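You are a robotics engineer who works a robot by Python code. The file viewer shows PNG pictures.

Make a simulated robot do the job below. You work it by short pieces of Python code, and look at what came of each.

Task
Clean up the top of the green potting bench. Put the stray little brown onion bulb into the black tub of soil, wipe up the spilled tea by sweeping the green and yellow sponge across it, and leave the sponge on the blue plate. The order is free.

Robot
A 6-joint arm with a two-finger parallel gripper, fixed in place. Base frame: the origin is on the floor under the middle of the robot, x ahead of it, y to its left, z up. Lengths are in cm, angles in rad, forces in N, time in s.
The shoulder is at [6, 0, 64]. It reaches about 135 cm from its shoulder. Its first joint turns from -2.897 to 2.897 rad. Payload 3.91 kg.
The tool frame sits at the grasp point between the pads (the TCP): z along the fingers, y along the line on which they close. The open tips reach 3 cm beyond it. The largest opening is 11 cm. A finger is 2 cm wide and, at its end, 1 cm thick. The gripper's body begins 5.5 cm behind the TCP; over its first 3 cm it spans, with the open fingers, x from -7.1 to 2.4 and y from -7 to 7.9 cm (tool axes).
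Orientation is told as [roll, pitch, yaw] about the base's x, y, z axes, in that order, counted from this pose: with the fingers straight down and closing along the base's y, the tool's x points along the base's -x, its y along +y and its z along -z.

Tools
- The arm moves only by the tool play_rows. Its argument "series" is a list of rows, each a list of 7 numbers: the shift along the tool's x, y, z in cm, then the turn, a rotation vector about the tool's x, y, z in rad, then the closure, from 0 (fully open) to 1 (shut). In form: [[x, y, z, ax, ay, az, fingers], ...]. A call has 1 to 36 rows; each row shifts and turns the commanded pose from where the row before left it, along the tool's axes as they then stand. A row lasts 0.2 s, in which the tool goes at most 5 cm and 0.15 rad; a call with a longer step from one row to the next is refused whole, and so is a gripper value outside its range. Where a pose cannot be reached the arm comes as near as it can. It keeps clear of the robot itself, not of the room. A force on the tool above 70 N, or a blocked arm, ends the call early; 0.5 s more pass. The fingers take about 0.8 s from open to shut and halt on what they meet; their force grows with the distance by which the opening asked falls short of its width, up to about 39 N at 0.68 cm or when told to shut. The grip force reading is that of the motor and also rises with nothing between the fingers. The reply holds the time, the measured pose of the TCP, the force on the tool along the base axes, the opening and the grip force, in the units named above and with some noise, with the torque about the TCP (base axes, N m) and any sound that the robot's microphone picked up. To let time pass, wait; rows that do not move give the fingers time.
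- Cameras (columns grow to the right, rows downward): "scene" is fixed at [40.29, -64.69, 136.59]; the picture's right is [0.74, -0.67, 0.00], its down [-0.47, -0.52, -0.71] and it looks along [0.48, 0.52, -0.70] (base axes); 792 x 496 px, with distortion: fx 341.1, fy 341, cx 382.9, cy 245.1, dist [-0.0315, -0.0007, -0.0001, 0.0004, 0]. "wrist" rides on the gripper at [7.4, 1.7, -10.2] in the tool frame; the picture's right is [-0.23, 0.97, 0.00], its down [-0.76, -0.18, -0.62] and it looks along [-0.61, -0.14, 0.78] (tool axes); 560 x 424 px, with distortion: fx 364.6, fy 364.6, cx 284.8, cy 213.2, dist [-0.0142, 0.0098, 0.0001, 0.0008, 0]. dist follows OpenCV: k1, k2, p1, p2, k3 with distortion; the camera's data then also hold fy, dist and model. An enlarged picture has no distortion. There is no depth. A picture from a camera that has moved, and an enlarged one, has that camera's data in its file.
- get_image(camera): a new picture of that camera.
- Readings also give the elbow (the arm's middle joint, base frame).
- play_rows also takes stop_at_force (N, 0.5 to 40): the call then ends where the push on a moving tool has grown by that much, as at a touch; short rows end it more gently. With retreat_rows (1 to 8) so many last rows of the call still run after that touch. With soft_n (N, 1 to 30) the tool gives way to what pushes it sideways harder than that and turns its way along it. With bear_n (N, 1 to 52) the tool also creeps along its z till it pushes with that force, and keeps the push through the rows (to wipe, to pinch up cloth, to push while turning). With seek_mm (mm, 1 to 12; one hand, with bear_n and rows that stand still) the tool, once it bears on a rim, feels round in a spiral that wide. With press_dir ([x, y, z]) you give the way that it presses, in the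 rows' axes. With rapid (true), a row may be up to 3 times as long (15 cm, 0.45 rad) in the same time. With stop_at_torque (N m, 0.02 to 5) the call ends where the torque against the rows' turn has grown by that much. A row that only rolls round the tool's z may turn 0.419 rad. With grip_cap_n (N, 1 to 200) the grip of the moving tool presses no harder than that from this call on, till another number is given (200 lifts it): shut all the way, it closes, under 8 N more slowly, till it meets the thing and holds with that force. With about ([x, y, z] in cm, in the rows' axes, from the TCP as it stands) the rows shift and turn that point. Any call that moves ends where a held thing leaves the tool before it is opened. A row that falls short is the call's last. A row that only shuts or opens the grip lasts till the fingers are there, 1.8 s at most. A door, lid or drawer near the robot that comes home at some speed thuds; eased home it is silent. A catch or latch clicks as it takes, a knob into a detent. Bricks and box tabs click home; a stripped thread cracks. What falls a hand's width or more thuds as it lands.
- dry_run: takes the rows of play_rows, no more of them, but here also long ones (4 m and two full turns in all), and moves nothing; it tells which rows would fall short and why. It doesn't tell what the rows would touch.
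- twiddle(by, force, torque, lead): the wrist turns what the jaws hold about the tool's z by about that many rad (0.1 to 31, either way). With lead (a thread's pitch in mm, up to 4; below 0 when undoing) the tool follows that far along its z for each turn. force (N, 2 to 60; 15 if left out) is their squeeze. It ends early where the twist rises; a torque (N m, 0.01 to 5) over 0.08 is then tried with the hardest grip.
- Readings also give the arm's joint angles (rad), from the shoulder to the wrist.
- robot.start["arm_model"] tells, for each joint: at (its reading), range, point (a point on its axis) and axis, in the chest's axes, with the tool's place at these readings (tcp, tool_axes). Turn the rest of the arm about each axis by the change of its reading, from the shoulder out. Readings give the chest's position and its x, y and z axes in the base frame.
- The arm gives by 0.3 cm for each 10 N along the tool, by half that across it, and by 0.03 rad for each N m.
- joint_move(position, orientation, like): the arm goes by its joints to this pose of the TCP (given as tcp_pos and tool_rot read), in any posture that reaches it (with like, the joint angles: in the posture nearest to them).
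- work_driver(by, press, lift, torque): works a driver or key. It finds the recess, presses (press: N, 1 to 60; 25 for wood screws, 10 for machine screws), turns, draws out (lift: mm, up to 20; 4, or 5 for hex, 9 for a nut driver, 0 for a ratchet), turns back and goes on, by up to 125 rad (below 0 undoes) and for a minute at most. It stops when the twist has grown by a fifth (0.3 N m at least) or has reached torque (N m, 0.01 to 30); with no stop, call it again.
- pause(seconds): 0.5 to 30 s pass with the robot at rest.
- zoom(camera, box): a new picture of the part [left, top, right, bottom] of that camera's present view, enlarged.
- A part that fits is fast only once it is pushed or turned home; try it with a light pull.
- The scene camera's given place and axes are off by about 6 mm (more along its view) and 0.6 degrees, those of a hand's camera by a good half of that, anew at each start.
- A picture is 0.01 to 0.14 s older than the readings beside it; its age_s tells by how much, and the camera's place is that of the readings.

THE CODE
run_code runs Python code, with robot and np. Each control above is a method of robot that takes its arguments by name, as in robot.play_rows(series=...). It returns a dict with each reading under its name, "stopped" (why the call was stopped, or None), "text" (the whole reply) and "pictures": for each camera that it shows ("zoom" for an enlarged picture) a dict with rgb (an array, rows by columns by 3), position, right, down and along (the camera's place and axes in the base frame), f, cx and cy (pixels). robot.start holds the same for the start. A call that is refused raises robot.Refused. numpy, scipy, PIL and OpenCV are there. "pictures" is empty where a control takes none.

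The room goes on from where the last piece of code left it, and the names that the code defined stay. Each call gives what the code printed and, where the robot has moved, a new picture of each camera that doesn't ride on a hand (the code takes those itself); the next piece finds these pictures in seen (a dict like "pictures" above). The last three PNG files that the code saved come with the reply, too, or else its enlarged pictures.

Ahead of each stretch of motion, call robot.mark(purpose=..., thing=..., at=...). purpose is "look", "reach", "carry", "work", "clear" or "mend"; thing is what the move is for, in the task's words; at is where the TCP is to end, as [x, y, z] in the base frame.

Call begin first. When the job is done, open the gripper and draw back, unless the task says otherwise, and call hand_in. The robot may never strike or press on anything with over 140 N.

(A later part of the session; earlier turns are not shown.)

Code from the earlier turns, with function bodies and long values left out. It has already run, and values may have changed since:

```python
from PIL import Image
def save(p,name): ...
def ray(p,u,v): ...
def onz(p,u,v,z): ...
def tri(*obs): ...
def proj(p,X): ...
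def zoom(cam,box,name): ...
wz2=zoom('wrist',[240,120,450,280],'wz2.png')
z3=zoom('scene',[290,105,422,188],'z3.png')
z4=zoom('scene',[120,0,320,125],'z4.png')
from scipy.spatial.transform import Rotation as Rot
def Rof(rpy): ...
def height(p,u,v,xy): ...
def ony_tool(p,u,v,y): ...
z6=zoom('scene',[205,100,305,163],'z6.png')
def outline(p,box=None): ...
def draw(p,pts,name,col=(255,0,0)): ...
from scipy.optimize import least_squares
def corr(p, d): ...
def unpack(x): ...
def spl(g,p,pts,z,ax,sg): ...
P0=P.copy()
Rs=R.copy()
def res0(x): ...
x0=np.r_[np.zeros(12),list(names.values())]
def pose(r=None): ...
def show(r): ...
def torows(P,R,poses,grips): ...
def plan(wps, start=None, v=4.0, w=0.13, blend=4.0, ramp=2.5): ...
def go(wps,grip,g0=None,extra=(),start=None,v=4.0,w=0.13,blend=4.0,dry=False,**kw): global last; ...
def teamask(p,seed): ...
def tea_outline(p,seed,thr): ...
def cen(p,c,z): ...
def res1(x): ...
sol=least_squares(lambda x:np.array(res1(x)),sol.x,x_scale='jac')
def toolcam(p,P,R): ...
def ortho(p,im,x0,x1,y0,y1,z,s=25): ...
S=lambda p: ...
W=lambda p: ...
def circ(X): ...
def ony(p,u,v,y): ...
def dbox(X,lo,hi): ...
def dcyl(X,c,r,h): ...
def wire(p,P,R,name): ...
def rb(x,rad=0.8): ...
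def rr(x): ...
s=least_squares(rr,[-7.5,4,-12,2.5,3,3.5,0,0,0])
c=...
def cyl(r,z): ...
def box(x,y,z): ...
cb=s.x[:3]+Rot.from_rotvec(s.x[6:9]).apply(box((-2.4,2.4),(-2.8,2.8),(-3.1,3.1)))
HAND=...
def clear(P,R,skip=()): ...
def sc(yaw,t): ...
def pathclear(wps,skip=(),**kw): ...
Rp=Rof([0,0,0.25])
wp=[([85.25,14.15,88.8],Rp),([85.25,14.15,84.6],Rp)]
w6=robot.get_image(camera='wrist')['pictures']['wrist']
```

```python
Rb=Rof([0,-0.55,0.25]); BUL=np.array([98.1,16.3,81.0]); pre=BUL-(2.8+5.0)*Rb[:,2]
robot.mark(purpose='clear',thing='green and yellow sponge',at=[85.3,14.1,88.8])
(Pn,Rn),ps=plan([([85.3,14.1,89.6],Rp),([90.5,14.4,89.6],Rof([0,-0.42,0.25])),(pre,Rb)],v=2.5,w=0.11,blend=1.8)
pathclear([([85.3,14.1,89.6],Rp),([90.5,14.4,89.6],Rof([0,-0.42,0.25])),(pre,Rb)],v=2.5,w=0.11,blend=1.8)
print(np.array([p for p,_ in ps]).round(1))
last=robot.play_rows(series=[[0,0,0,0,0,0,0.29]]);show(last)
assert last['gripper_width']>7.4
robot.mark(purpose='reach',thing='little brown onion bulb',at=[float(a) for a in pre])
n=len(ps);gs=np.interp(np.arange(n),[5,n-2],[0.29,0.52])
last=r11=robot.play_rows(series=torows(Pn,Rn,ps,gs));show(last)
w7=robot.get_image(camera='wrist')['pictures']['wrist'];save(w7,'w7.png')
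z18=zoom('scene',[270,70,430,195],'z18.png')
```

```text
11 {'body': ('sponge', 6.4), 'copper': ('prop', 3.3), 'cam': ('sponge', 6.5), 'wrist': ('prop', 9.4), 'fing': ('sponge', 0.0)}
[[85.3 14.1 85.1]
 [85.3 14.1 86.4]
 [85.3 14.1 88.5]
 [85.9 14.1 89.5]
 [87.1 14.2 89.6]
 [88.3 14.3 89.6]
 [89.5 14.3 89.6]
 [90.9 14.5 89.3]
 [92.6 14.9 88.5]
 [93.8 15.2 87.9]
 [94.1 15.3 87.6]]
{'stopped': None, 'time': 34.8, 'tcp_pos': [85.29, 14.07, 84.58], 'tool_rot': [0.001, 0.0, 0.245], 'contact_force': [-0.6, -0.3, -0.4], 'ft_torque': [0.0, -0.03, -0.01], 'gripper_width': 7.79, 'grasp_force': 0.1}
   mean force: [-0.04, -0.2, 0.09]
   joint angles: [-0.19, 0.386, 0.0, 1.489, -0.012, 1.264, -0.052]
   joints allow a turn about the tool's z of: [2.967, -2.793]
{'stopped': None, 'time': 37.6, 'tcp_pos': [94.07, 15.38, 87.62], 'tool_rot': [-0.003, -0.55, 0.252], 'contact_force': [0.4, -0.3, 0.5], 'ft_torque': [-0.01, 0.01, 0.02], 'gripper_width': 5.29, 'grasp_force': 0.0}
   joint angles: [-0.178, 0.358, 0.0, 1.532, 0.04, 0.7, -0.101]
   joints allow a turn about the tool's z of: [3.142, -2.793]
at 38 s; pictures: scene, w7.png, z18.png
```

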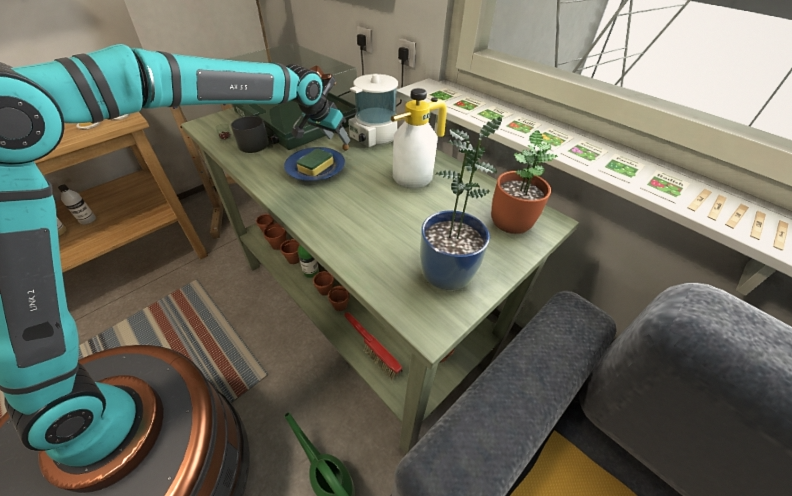

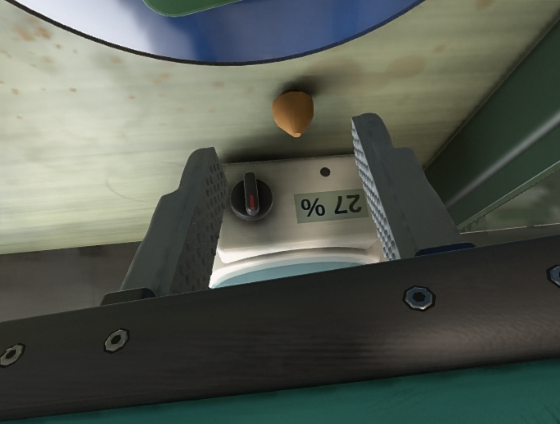

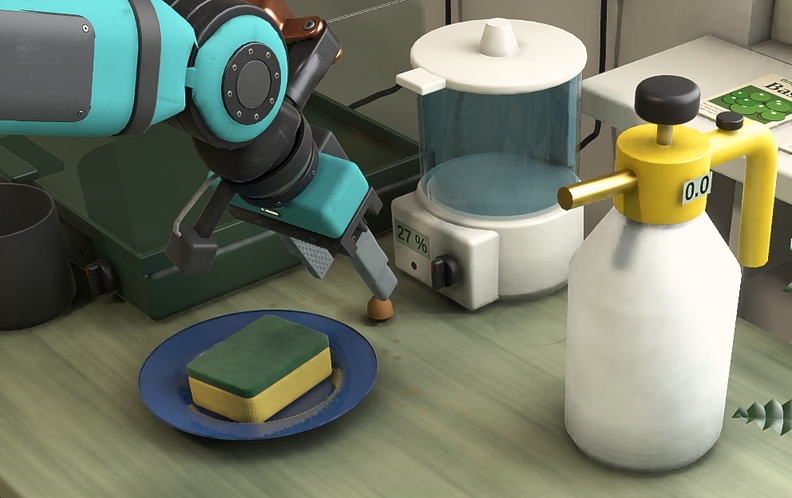

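```python
wz5=zoom('wrist',[200,50,400,201],'wz5.png')
print('tip',tri((W(w7),297,136),(S(z3),333,228)))
print('mid',tri((W(w7),293,107),(S(z3),335,257)))
print(onz(W(w7),293,107,81.35),onz(W(w7),272,109,81.35),onz(W(w7),314,104,81.35))
print('knob',tri((W(w7),251,205),(S(z3),413,191)),'dot',tri((W(w7),325,172),(S(z3),386,188)))
print('plate',circ([onz(W(w7),*q,82.14) for q in ((5,0),(100,44),(220,65),(320,50),(422,2))]))
print('sponge top',height(S(z18),250,396,onz(S(z18),253,424,80.9)[:2]))
wire(z18,*pose(),'a.png')
```

```text
tip (array([98.6 , 16.77, 82.66]), [0.07, 0.07])
mid (array([98.6 , 16.79, 80.93]), [0.06, 0.06])
[98.14043553 16.71403493 81.35      ] [98.19569728 15.66290493 81.35      ] [98.0035775  17.75975516 81.35      ]
knob (array([102.1 ,  14.17,  84.67]), [0.14, 0.14]) dot (array([104.14,  19.19,  82.08]), [0.06, 0.06])
plate [85.26 14.29  8.95]
sponge top [81.8 10.1 83.3]
at 38 s; pictures: wz5.png, a.png
```

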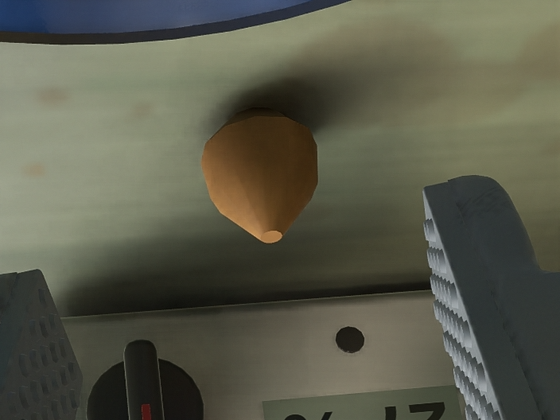

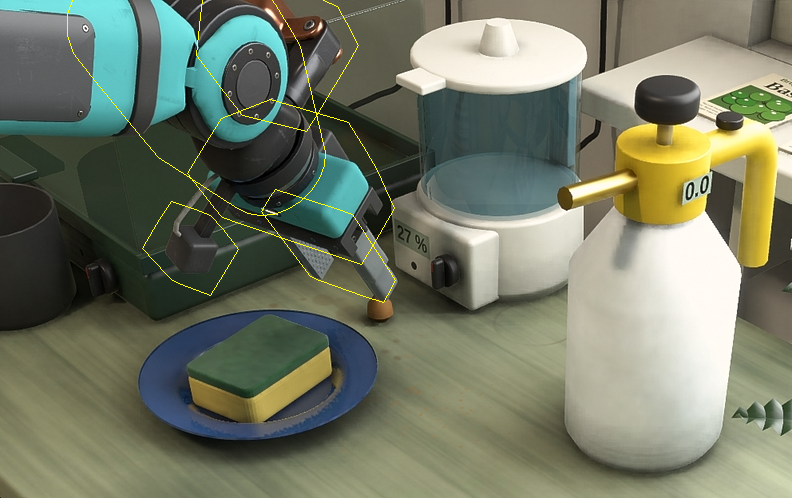

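```python
P7,R7=pose(r11)
z19=zoom('scene',[315,115,381,165],'z19.png')
def res2(x):
    r=res1(x[:len(x0)]); ds,dw,g=unpack(x[:len(x0)]); e=x[len(x0):]
    bx,by,bt,bm=e[:4]; dot=e[4:7]
    r+=list(e[7:13]/0.002)
    a=corr(w7,dw+np.r_[0,0,0,e[7:10]]); az=corr(wz5,dw+np.r_[0,0,0,e[7:10]]); b=corr(w6,dw+np.r_[0,0,0,e[10:13]]); c=corr(z3,ds)
    for p,pts in ((a,((5,0),(100,44),(220,66),(320,51),(422,2))),(b,((52,5),(49,70),(70,160),(135,255),(435,255),(505,175),(540,60)))):
        r+=[(np.linalg.norm(onz(p,*q,g['pz'])[:2]-[g['px'],g['py']])-g['pr'])/0.12 for q in pts]
    r+=list((proj(az,[bx,by,bt])-[272,236])/4)+list((proj(c,[bx,by,bt])-[333,228.5])/2)
    r+=list((proj(az,[bx,by,bm])-[260,160])/7)+list((proj(c,[bx,by,bm])-[335,258])/3)
    r+=list((proj(az,dot)-[349,339])/4)+list((proj(c,dot)-[386,188])/2)
    r+=list((proj(corr(wz2,dw),[bx,by,bm])-[314,378])/[3,5])
    return r
sol2=least_squares(lambda x:np.array(res2(x)),np.r_[sol.x,98.4,16.7,82.8,81.2,104.1,19.2,82.1,np.zeros(6)],x_scale='jac')
ds,dw,g=unpack(sol2.x[:len(x0)]); sd=np.sqrt(np.diag(np.linalg.inv(sol2.jac.T@sol2.jac)))
print(sol2.cost,len(sol2.fun),ds.round(3),dw.round(3)); print({k:(round(float(v),2),round(float(s_),2)) for (k,v),s_ in zip(g.items(),sd[12:])}); print(sol2.x[len(x0):].round(3),sd[len(x0):].round(2))
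draw(z19,[proj(S(z19),P7+R7@np.array([a,b,g['tip']])) for a in (1,-1) for b in (2.65,-2.65,-3.5)],'a.png')
```

```text
26.25247863721929 132 [ 0.061 -0.385  0.053 -0.012  0.002 -0.003] [-0.167  0.163  0.531 -0.009  0.01   0.002]
{'tip': (2.74, 0.15), 'zt': (80.37, 0.19), 'px': (85.26, 0.08), 'py': (14.28, 0.06), 'pz': (82.11, 0.14), 'pr': (8.99, 0.04), 'sx': (69.1, 0.06), 'sy': (-18.64, 0.08), 'sa': (0.03, 0.01), 'sL': (9.43, 0.25), 'sW': (6.42, 0.13), 'sm': (82.71, 0.19), 'stp': (83.36, 0.22), 'tx': (77.7, 0.14), 'ty': (39.15, 0.25), 'tz': (88.27, 0.21), 'tr': (4.97, 0.06)}
[ 9.86520e+01  1.67760e+01  8.26440e+01  8.09620e+01  1.04246e+02
  1.92360e+01  8.20880e+01  0.00000e+00 -0.00000e+00 -0.00000e+00
  3.00000e-03 -0.00000e+00 -0.00000e+00] [0.17 0.09 0.17 0.2  0.25 0.15 0.19 0.   0.   0.   0.   0.   0.  ]
at 38 s; pictures: z19.png, a.png
```

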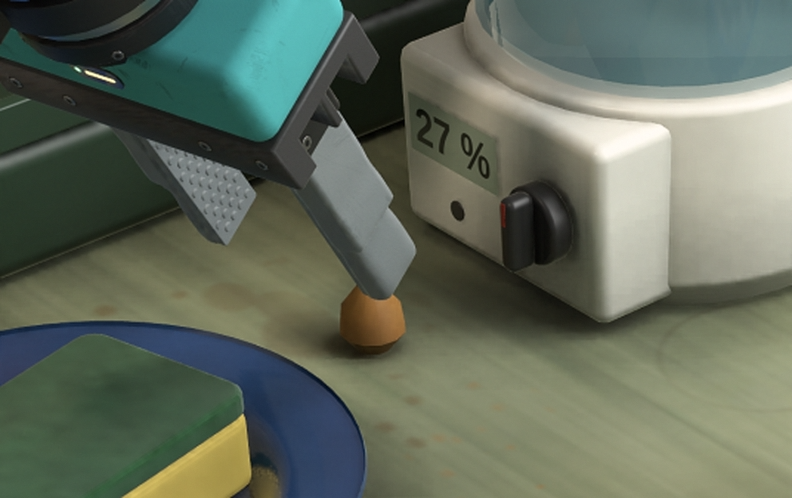

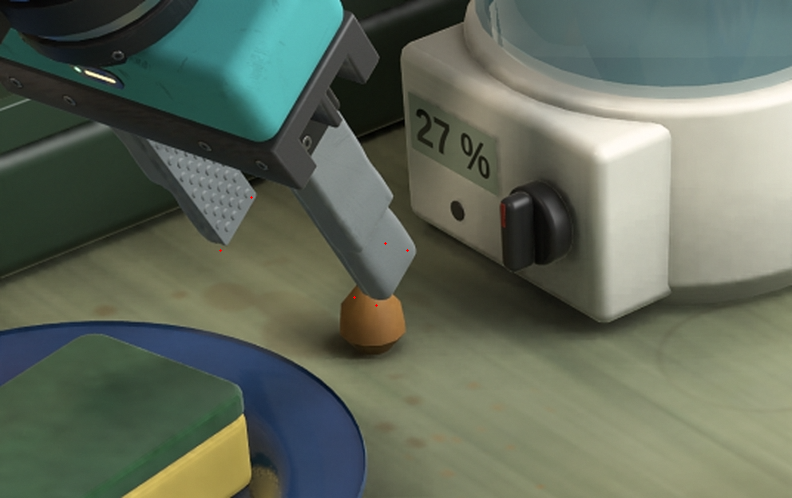

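```python
z20=zoom('scene',[285,55,405,135],'z20.png')
a=onz(S(z19),413,228,80.3);b=onz(S(z19),603,323,80.3);print(a,b)
yc=(a[1]+b[1])/2
print('tab',ony(S(z18),395,75,yc+1.5),ony(S(z18),421,89,yc-1.5),'lid',ony(S(z18),498,50,yc))
print('bolt',tri((toolcam(S(z4),P0,Rs),440,25),(toolcam(S(z18),P7,R7),311,24)))
def gp(t,yaw):
    R=Rof([0,-t,yaw]); c=np.array([98.6,16.75,80.5])-0.3*np.array([np.cos(yaw),np.sin(yaw),0]); return c-R@np.array([1,0,2.74]),R
for yaw in (0.25,0.4):
  for t in (0.55,0.58,0.6): print(yaw,t,gp(t,yaw)[0].round(2),clear(*gp(t,yaw)))
```

```text
[104.38710583  21.98344443  80.3       ] [105.06349582  12.76110542  80.3       ]
tab [103.3  18.9  97.9] [103.4  15.9  97.8] lid [112.3  17.4  98. ]
bolt (array([ -8.71,   0.1 , -14.43]), [0.08, 0.08])
0.25 0.55 [97.75 16.53 83.36] {'body': ('sponge', 3.9), 'copper': ('tab', 1.0), 'cam': ('sponge', 2.2), 'wrist': ('sponge', 6.2), 'fing': ('panel', 1.4)}
0.25 0.58 [97.66 16.51 83.34] {'body': ('sponge', 3.6), 'copper': ('tab', 1.5), 'cam': ('sponge', 1.8), 'wrist': ('sponge', 5.9), 'fing': ('panel', 1.4)}
0.25 0.6 [97.61 16.5  83.33] {'body': ('sponge', 3.4), 'copper': ('tab', 1.9), 'cam': ('sponge', 1.5), 'wrist': ('sponge', 5.7), 'fing': ('panel', 1.5)}
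0.4 0.55 [97.79 16.41 83.36] {'body': ('sponge', 3.7), 'copper': ('tab', 1.0), 'cam': ('sponge', 2.2), 'wrist': ('sponge', 6.2), 'fing': ('panel', 1.0)}
0.4 0.58 [97.71 16.37 83.34] {'body': ('sponge', 3.4), 'copper': ('tab', 1.4), 'cam': ('sponge', 1.8), 'wrist': ('sponge', 5.9), 'fing': ('panel', 1.0)}
0.4 0.6 [97.66 16.35 83.33] {'body': ('sponge', 3.2), 'copper': ('tab', 1.8), 'cam': ('sponge', 1.5), 'wrist': ('sponge', 5.7), 'fing': ('panel', 1.0)}
at 38 s; pictures: z20.png
```

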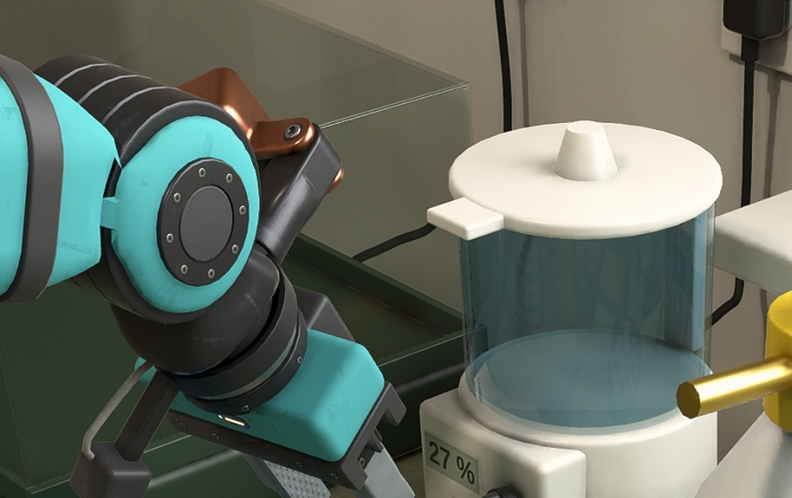

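```python
Pg,Rg=gp(0.55,0.25)
robot.mark(purpose='reach',thing='little brown onion bulb',at=[float(a) for a in Pg])
r12=go([(Pg,Rg)],0.58,v=1.5,stop_at_force=4)
w8=robot.get_image(camera='wrist')['pictures']['wrist'];save(w8,'w8.png')
z21=zoom('scene',[315,120,381,170],'z21.png')
z22=zoom('scene',[270,70,430,195],'z22.png')
```

```text
{'stopped': None, 'time': 40.4, 'tcp_pos': [97.81, 16.41, 83.36], 'tool_rot': [-0.001, -0.55, 0.251], 'contact_force': [-0.2, -0.8, -0.2], 'ft_torque': [-0.02, 0.01, -0.02], 'gripper_width': 4.78, 'grasp_force': 0.0}
   joint angles: [-0.183, 0.44, 0.0, 1.487, 0.04, 0.663, -0.098]
   joints allow a turn about the tool's z of: [3.142, -2.793]
at 40 s; pictures: scene, w8.png, z21.png, z22.png
```

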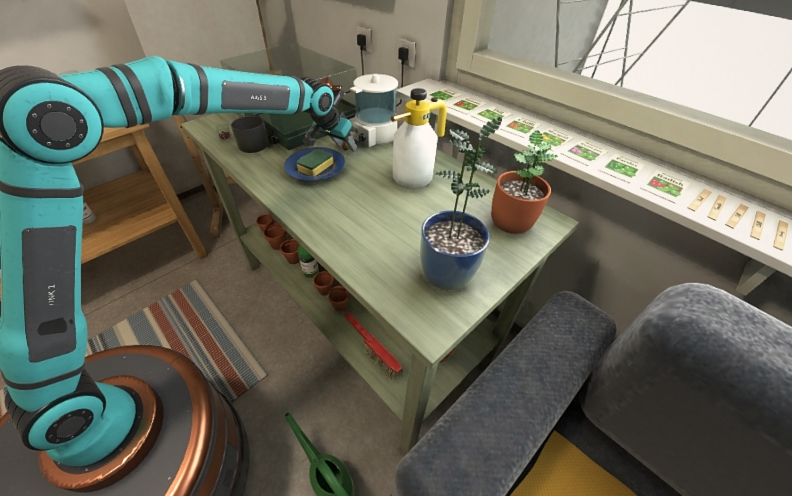

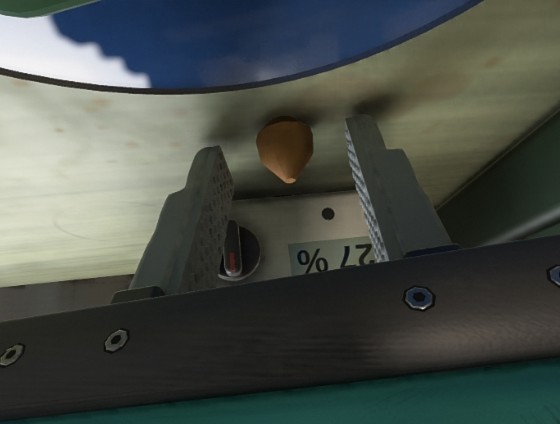

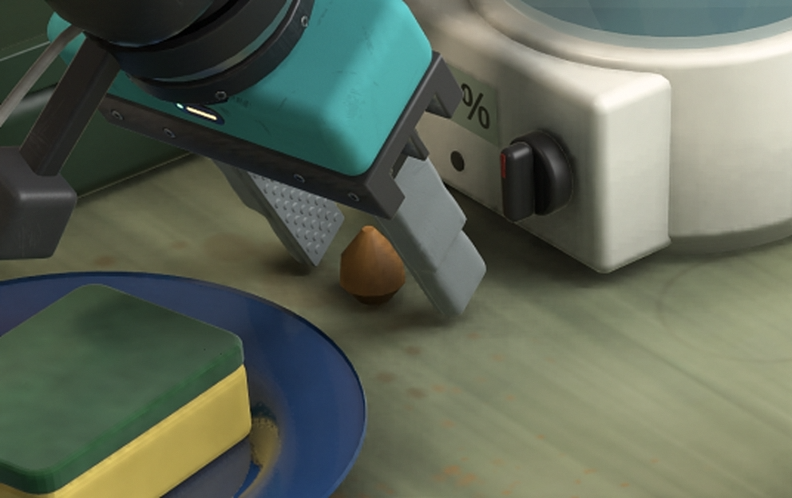

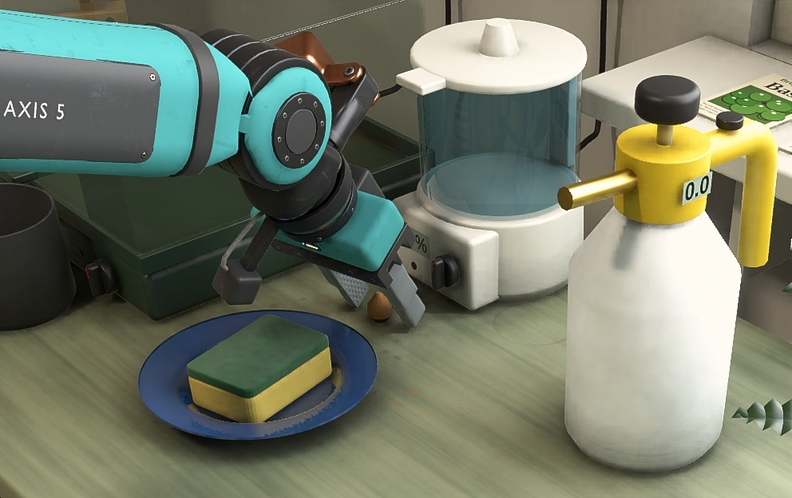

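```python
Pn,Rn=pose();A=toolcam(S(z21),Pn,Rn);B=toolcam(W(w8),Pn,Rn)
print('pad lower corner',tri((A,316,267),(B,346,119)),'upper',tri((A,345,218),(B,348,172)))
print('bulb equator',tri((A,373,275),(B,285,141)),'tip',tri((A,369,229),(B,291,181)))
print([proj(B,[a,b,2.74]).round(0) for a in (1,-1) for b in (2.39,-2.39)])
wz6=zoom('wrist',[190,80,400,239],'wz6.png')
```

```text
pad lower corner (array([0.76, 2.47, 2.79]), [0.0, 0.0]) upper (array([-1.12,  2.2 ,  2.33]), [0.13, 0.13])
bulb equator (array([0.52, 0.1 , 2.47]), [0.03, 0.03]) tip (array([-0.35,  0.11,  1.06]), [0.01, 0.01])
[array([343., 114.]), array([219., 141.]), array([349., 160.]), array([235., 183.])]
at 40 s; pictures: wz6.png
```

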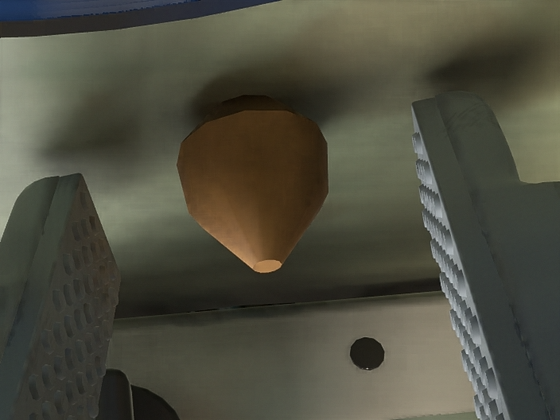

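```python
robot.mark(purpose='reach',thing='little brown onion bulb',at=[float(a) for a in Pg])
last=r13=robot.play_rows(series=[[0,0,0,0,0,0,1]],grip_cap_n=8);show(last)
w9=zoom('wrist',[190,80,400,239],'w9.png')
HAND['fing']=box((-1,1),(-2.9,2.9),(-5.5,2.8))
def dring(X,c,r,h): return np.hypot(np.maximum(0,np.abs(np.linalg.norm(X[:,:2]-c,axis=1)-r)-.1),np.maximum(0,X[:,2]-h)).min()
FING=np.array([[a,b,c] for a in (-1,1) for b in (-2.9,2.9) for c in np.linspace(-5.5,2.8,20)])
def tubc(P,R):
    o={}
    for n,B in {**HAND,'fing':FING}.items():
        X=P+B@R.T; o[n]=round(float(min(dbox(X,(84.3,28.6,80),(116,70,99.5)),dring(X,(77.7,39.15),4.87,88.3))),1)
    return o
for yaw in (0,0.25,0.5,0.8,1.0,1.3):
    out=[]
    for t in (0.2,0.3,0.35,0.4,0.45,0.5,0.55):
        for dx in (-0.5,0,0.5,1,1.5):
            Rt=Rot.from_rotvec([0,-t,0]).as_matrix()@Rof([0,0,yaw]);c=tubc(np.array([77.7+dx,39.15,83.6])-2.8*Rt[:,2],Rt);out.append((min(c.values()),t,dx,str(c)))
    print(yaw,*max(out))
```

```text
{'stopped': None, 'time': 42.7, 'tcp_pos': [97.83, 16.37, 83.36], 'tool_rot': [-0.002, -0.555, 0.255], 'contact_force': [-0.5, -0.3, 0.3], 'ft_torque': [-0.02, 0.02, -0.01], 'gripper_width': 2.06, 'grasp_force': 8.3}
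   mean force: [0.04, 0.08, 0.0]
   joint angles: [-0.182, 0.44, 0.0, 1.489, 0.04, 0.658, -0.099]
   joints allow a turn about the tool's z of: [3.142, -2.793]
0 0.9 0.5 1.5 {'body': 1.4, 'copper': 0.9, 'cam': 5.7, 'wrist': 6.1, 'fing': 1.0}
0.25 0.9 0.4 1 {'body': 1.9, 'copper': 1.2, 'cam': 6.1, 'wrist': 6.6, 'fing': 0.9}
0.5 1.0 0.35 1 {'body': 1.9, 'copper': 1.3, 'cam': 6.2, 'wrist': 6.6, 'fing': 1.0}
0.8 1.0 0.2 0.5 {'body': 1.5, 'copper': 1.0, 'cam': 6.9, 'wrist': 5.0, 'fing': 1.2}
1.0 1.1 0.2 0.5 {'body': 1.1, 'copper': 2.4, 'cam': 7.0, 'wrist': 5.0, 'fing': 1.2}
1.3 1.0 0.2 0.5 {'body': 1.0, 'copper': 5.0, 'cam': 7.1, 'wrist': 5.0, 'fing': 1.2}
at 43 s; pictures: scene, w9.png
```

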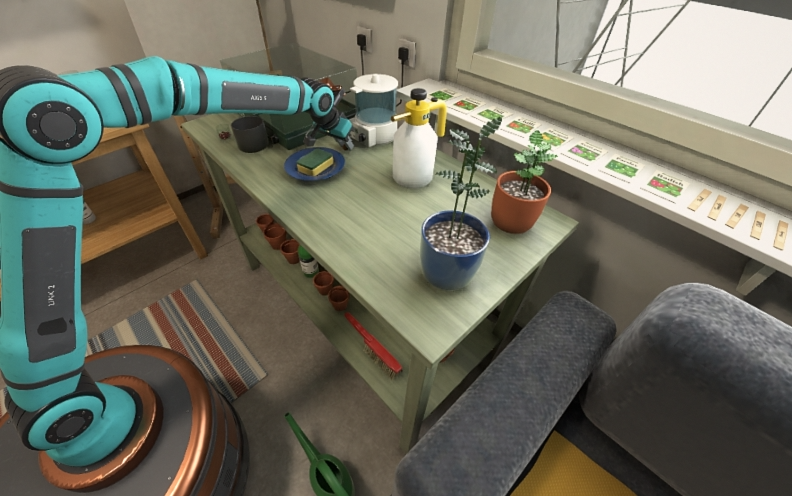

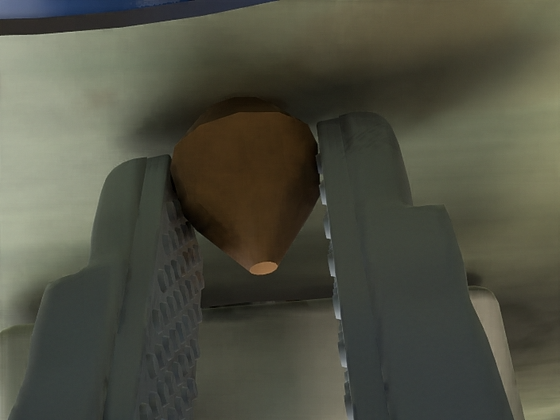

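```python
Rt=Rot.from_rotvec([0,-0.35,0]).as_matrix()@Rof([0,0,0.7])
TIP=np.array([78.6,39.15,83.6]);print(tubc(TIP-2.8*Rt[:,2],Rt))
pre=TIP-(2.8+7.3)*Rt[:,2];print(pre)
Rm=Rot.from_rotvec([0,-0.43,0]).as_matrix()@Rof([0,0,0.5])
wp=[([94.2,15.5,91.0],Rg),([76,21,94.5],Rm),(pre+[-.3,-3,1.0],Rt),(pre,Rt)]
pathclear(wp,v=3,blend=5)
robot.mark(purpose='carry',thing='little brown onion bulb',at=[float(a) for a in pre])
r14=go(wp,1,v=3,blend=5)
w10=robot.get_image(camera='wrist')['pictures']['wrist'];save(w10,'w10.png')
z23=zoom('scene',[170,30,390,190],'z23.png')
```

```text
{'body': 1.9, 'copper': 2.3, 'cam': 6.3, 'wrist': 6.7, 'fing': 0.8}
[75.13673214 39.15       93.0876644 ]
18 {'body': ('sponge', 4.1), 'copper': ('tab', 1.3), 'cam': ('sponge', 2.7), 'wrist': ('tab', 6.7), 'fing': ('tub', 1.3)}
{'stopped': None, 'time': 46.6, 'tcp_pos': [75.15, 39.27, 92.94], 'tool_rot': [-0.234, -0.26, 0.727], 'contact_force': [0.0, -0.3, 0.3], 'ft_torque': [-0.01, 0.01, -0.02], 'gripper_width': 2.06, 'grasp_force': 8.5}
   joint angles: [-0.581, 0.257, 0.0, 1.546, -0.232, 1.061, -0.035]
   joints allow a turn about the tool's z of: [2.967, -2.967]
at 47 s; pictures: scene, w10.png, z23.png
```

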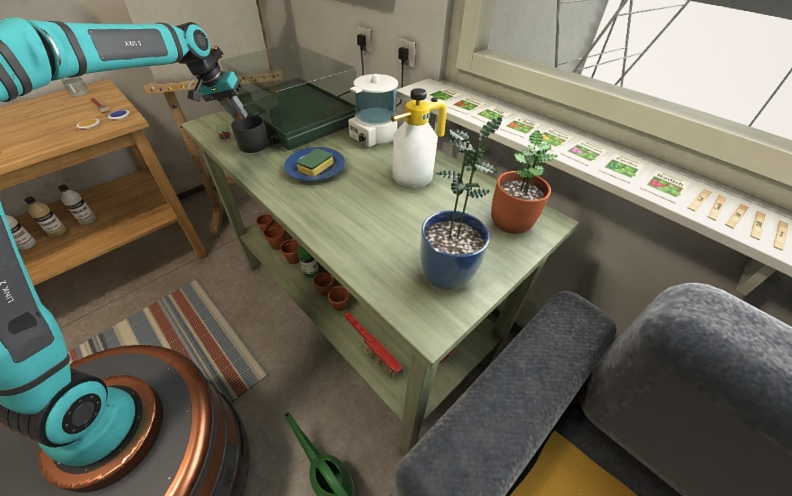

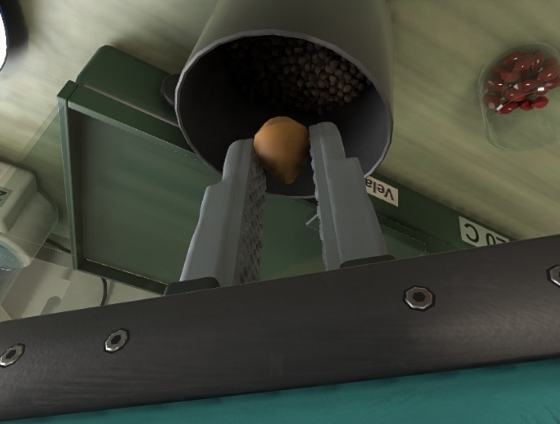

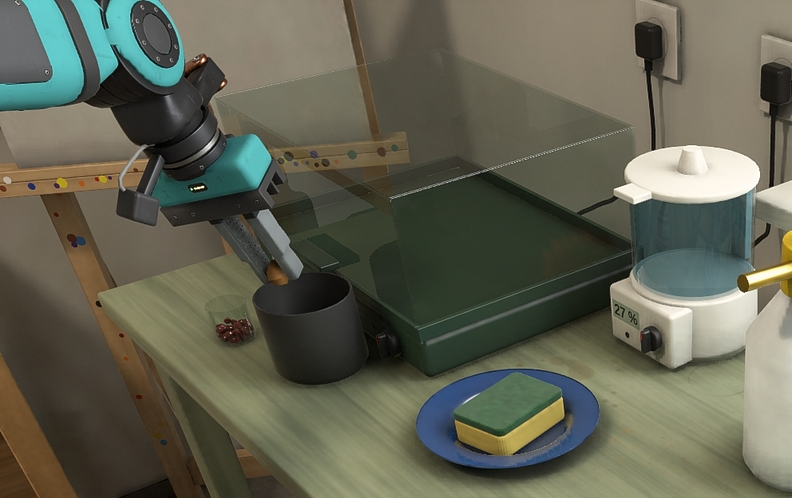

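```python
wz7=robot.zoom(camera='wrist',box=[160,15,410,204])['pictures']['zoom']
Image.fromarray((255*(np.asarray(wz7['rgb'])/255.)**0.6).astype(np.uint8)).save('a.png')
for z in (87.8,88.3,88.8): print(z,circ([onz(W(w10),*q,z) for q in ((174,105),(190,60),(265,30),(340,50),(392,120),(375,172),(295,198),(205,163))]),circ([onz(S(z6),*q,z) for q in [(209,200),(465,168),(350,128),(310,241),(400,225),(250,234),(270,147),(430,138)]]))
def oncyl(p,u,v,c,r):
    o,d=ray(p,u,v);e=o[:2]-c;a=d[:2]@d[:2];b=e@d[:2];t=(-b+np.sqrt(b*b-a*(e@e-r*r)))/a;return (o+t*d).round(1)
print([oncyl(W(w10),*q,np.array([77.7,39.15]),4.7) for q in ((320,114),(345,105),(362,90),(260,100))])
print('prop corner',tri((W(w10),58,96),(S(z23),418,328)))
```

```text
87.8 [77.99 39.37  5.1 ] [78.08 40.14  5.02]
88.3 [77.5  39.23  4.9 ] [77.7  39.08  4.97]
88.8 [77.02 39.09  4.69] [77.32 38.01  4.92]
[array([81. , 42.5, 81.5]), array([79.5, 43.5, 81.5]), array([78.2, 43.8, 81.2]), array([82.4, 38.7, 81.2])]
prop corner (array([84.28, 28.26, 86.13]), [0.14, 0.14])
at 47 s; pictures: a.png
```

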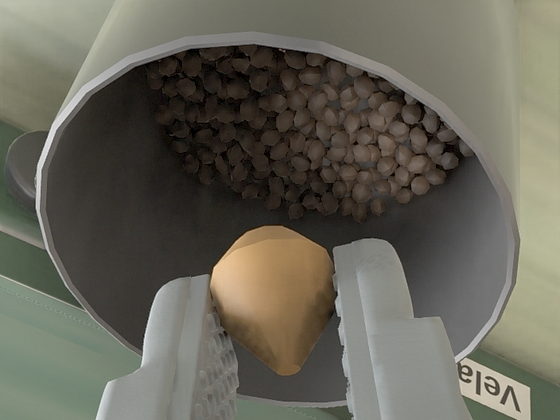

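```python
TIP=np.array([78.8,39.15,83.15]);Pt=TIP-2.8*Rt[:,2];print(tubc(Pt,Rt))
robot.mark(purpose='carry',thing='little brown onion bulb',at=[float(a) for a in Pt])
r15=go([(Pt,Rt)],1,v=1.5,stop_at_force=3)
w11=robot.get_image(camera='wrist')['pictures']['wrist'];save(w11,'w11.png')
z24=zoom('scene',[170,30,390,190],'z24.png')
```

```text
{'body': 1.4, 'copper': 2.1, 'cam': 5.9, 'wrist': 6.4, 'fing': 0.8}
{'stopped': None, 'time': 50.2, 'tcp_pos': [77.82, 39.23, 85.87], 'tool_rot': [-0.228, -0.267, 0.736], 'contact_force': [0.7, -0.4, 0.7], 'ft_torque': [-0.01, 0.03, 0.0], 'gripper_width': 2.06, 'grasp_force': 8.7}
   joint angles: [-0.557, 0.316, 0.0, 1.599, -0.234, 0.939, -0.038]
   joints allow a turn about the tool's z of: [2.967, -2.967]
at 50 s; pictures: scene, w11.png, z24.png
```

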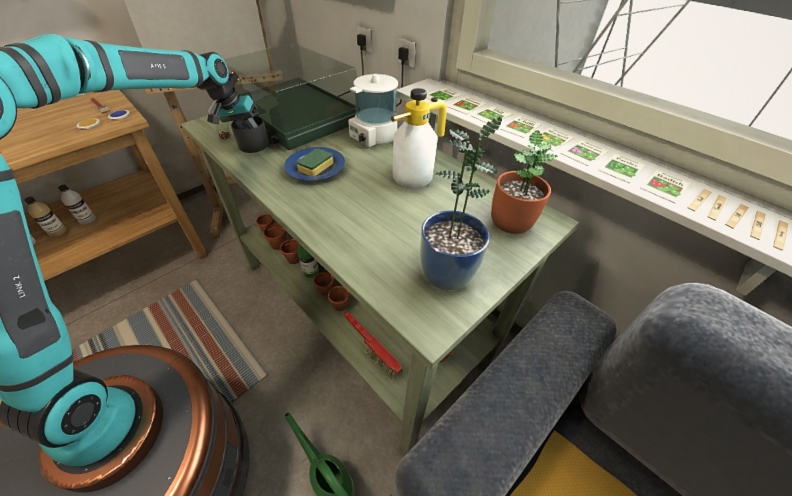

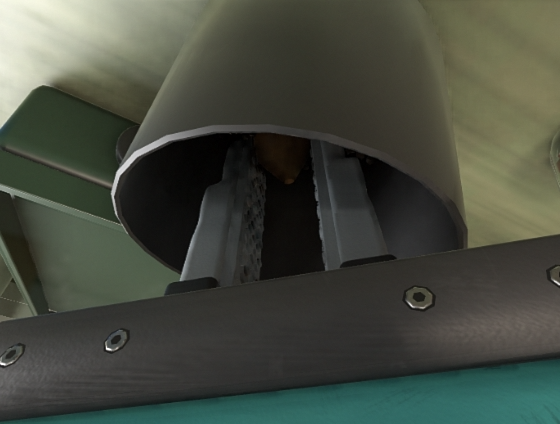

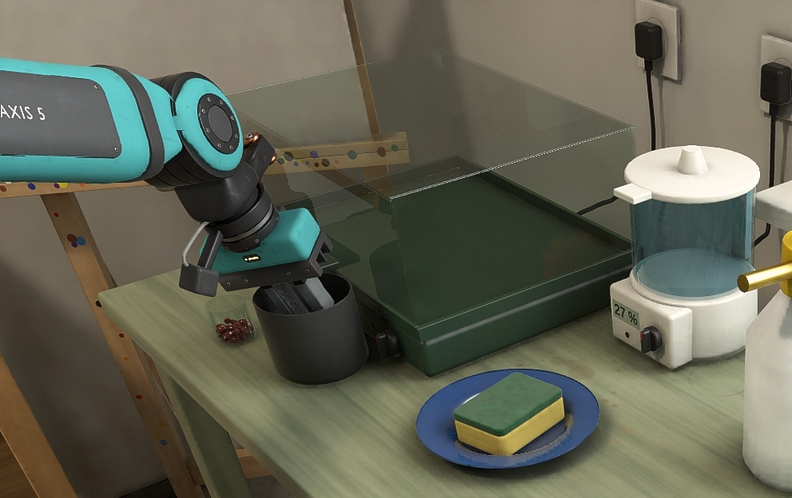

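```python
Pe=np.array([73.5,39.2,105.0])
wp=[(Pt-8.5*Rt[:,2],Rt),(Pe,Rt)]
(Pn,Rn),ps=plan(wp,v=2.5,blend=3)
gs=[float(np.interp(p[2],[93.5,102],[0.735,0])) for p,_ in ps]
print([min(tubc(p,r).values()) for p,r in ps])
robot.mark(purpose='clear',thing='little brown onion bulb',at=[float(a) for a in Pe])
last=robot.play_rows(series=[[0,0,0,0,0,0,0.735]]*2+torows(Pn,Rn,ps,gs));show(last)
w12=robot.get_image(camera='wrist')['pictures']['wrist'];save(w12,'w12.png')
z25=zoom('scene',[190,80,390,205],'z25.png')
z26=zoom('scene',[260,140,460,275],'z26.png')
```

```text
[0.8, 0.8, 0.8, 0.8, 2.3, 4.5, 6.6, 6.8, 7.4, 8.0, 8.3]
{'stopped': None, 'time': 53.5, 'tcp_pos': [73.65, 39.1, 104.93], 'tool_rot': [-0.227, -0.264, 0.729], 'contact_force': [0.0, 0.5, 0.6], 'ft_torque': [0.0, -0.02, 0.02], 'gripper_width': 10.97, 'grasp_force': 0.1}
   joint angles: [-0.592, 0.223, 0.0, 1.374, -0.209, 1.262, -0.072]
   joints allow a turn about the tool's z of: [2.967, -2.793]
at 54 s; pictures: scene, w12.png, z25.png, z26.png
```

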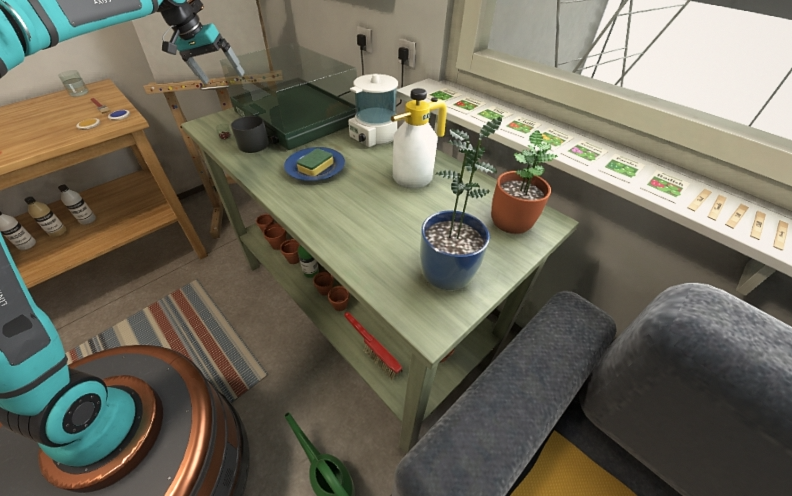

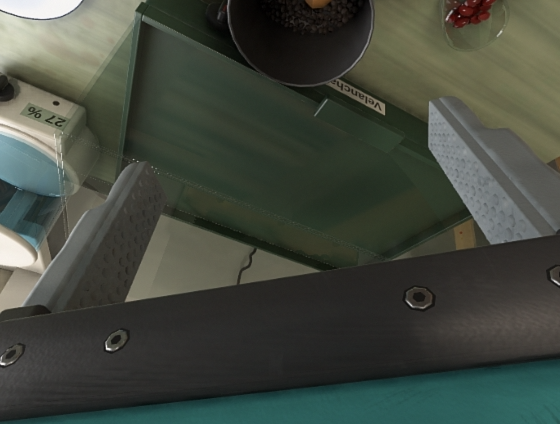

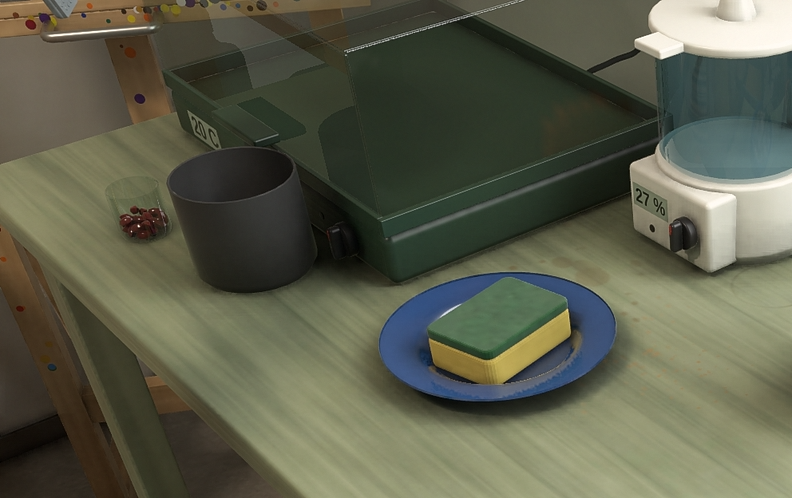

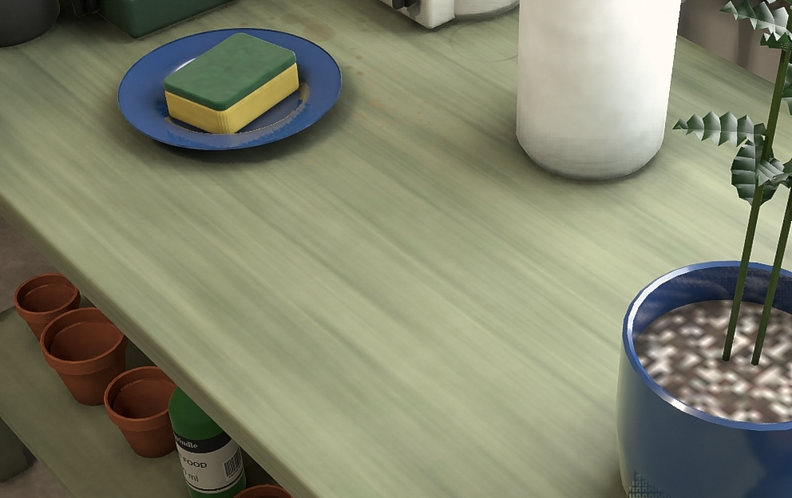

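Request:
hand_in()

```text
Handed in.
```

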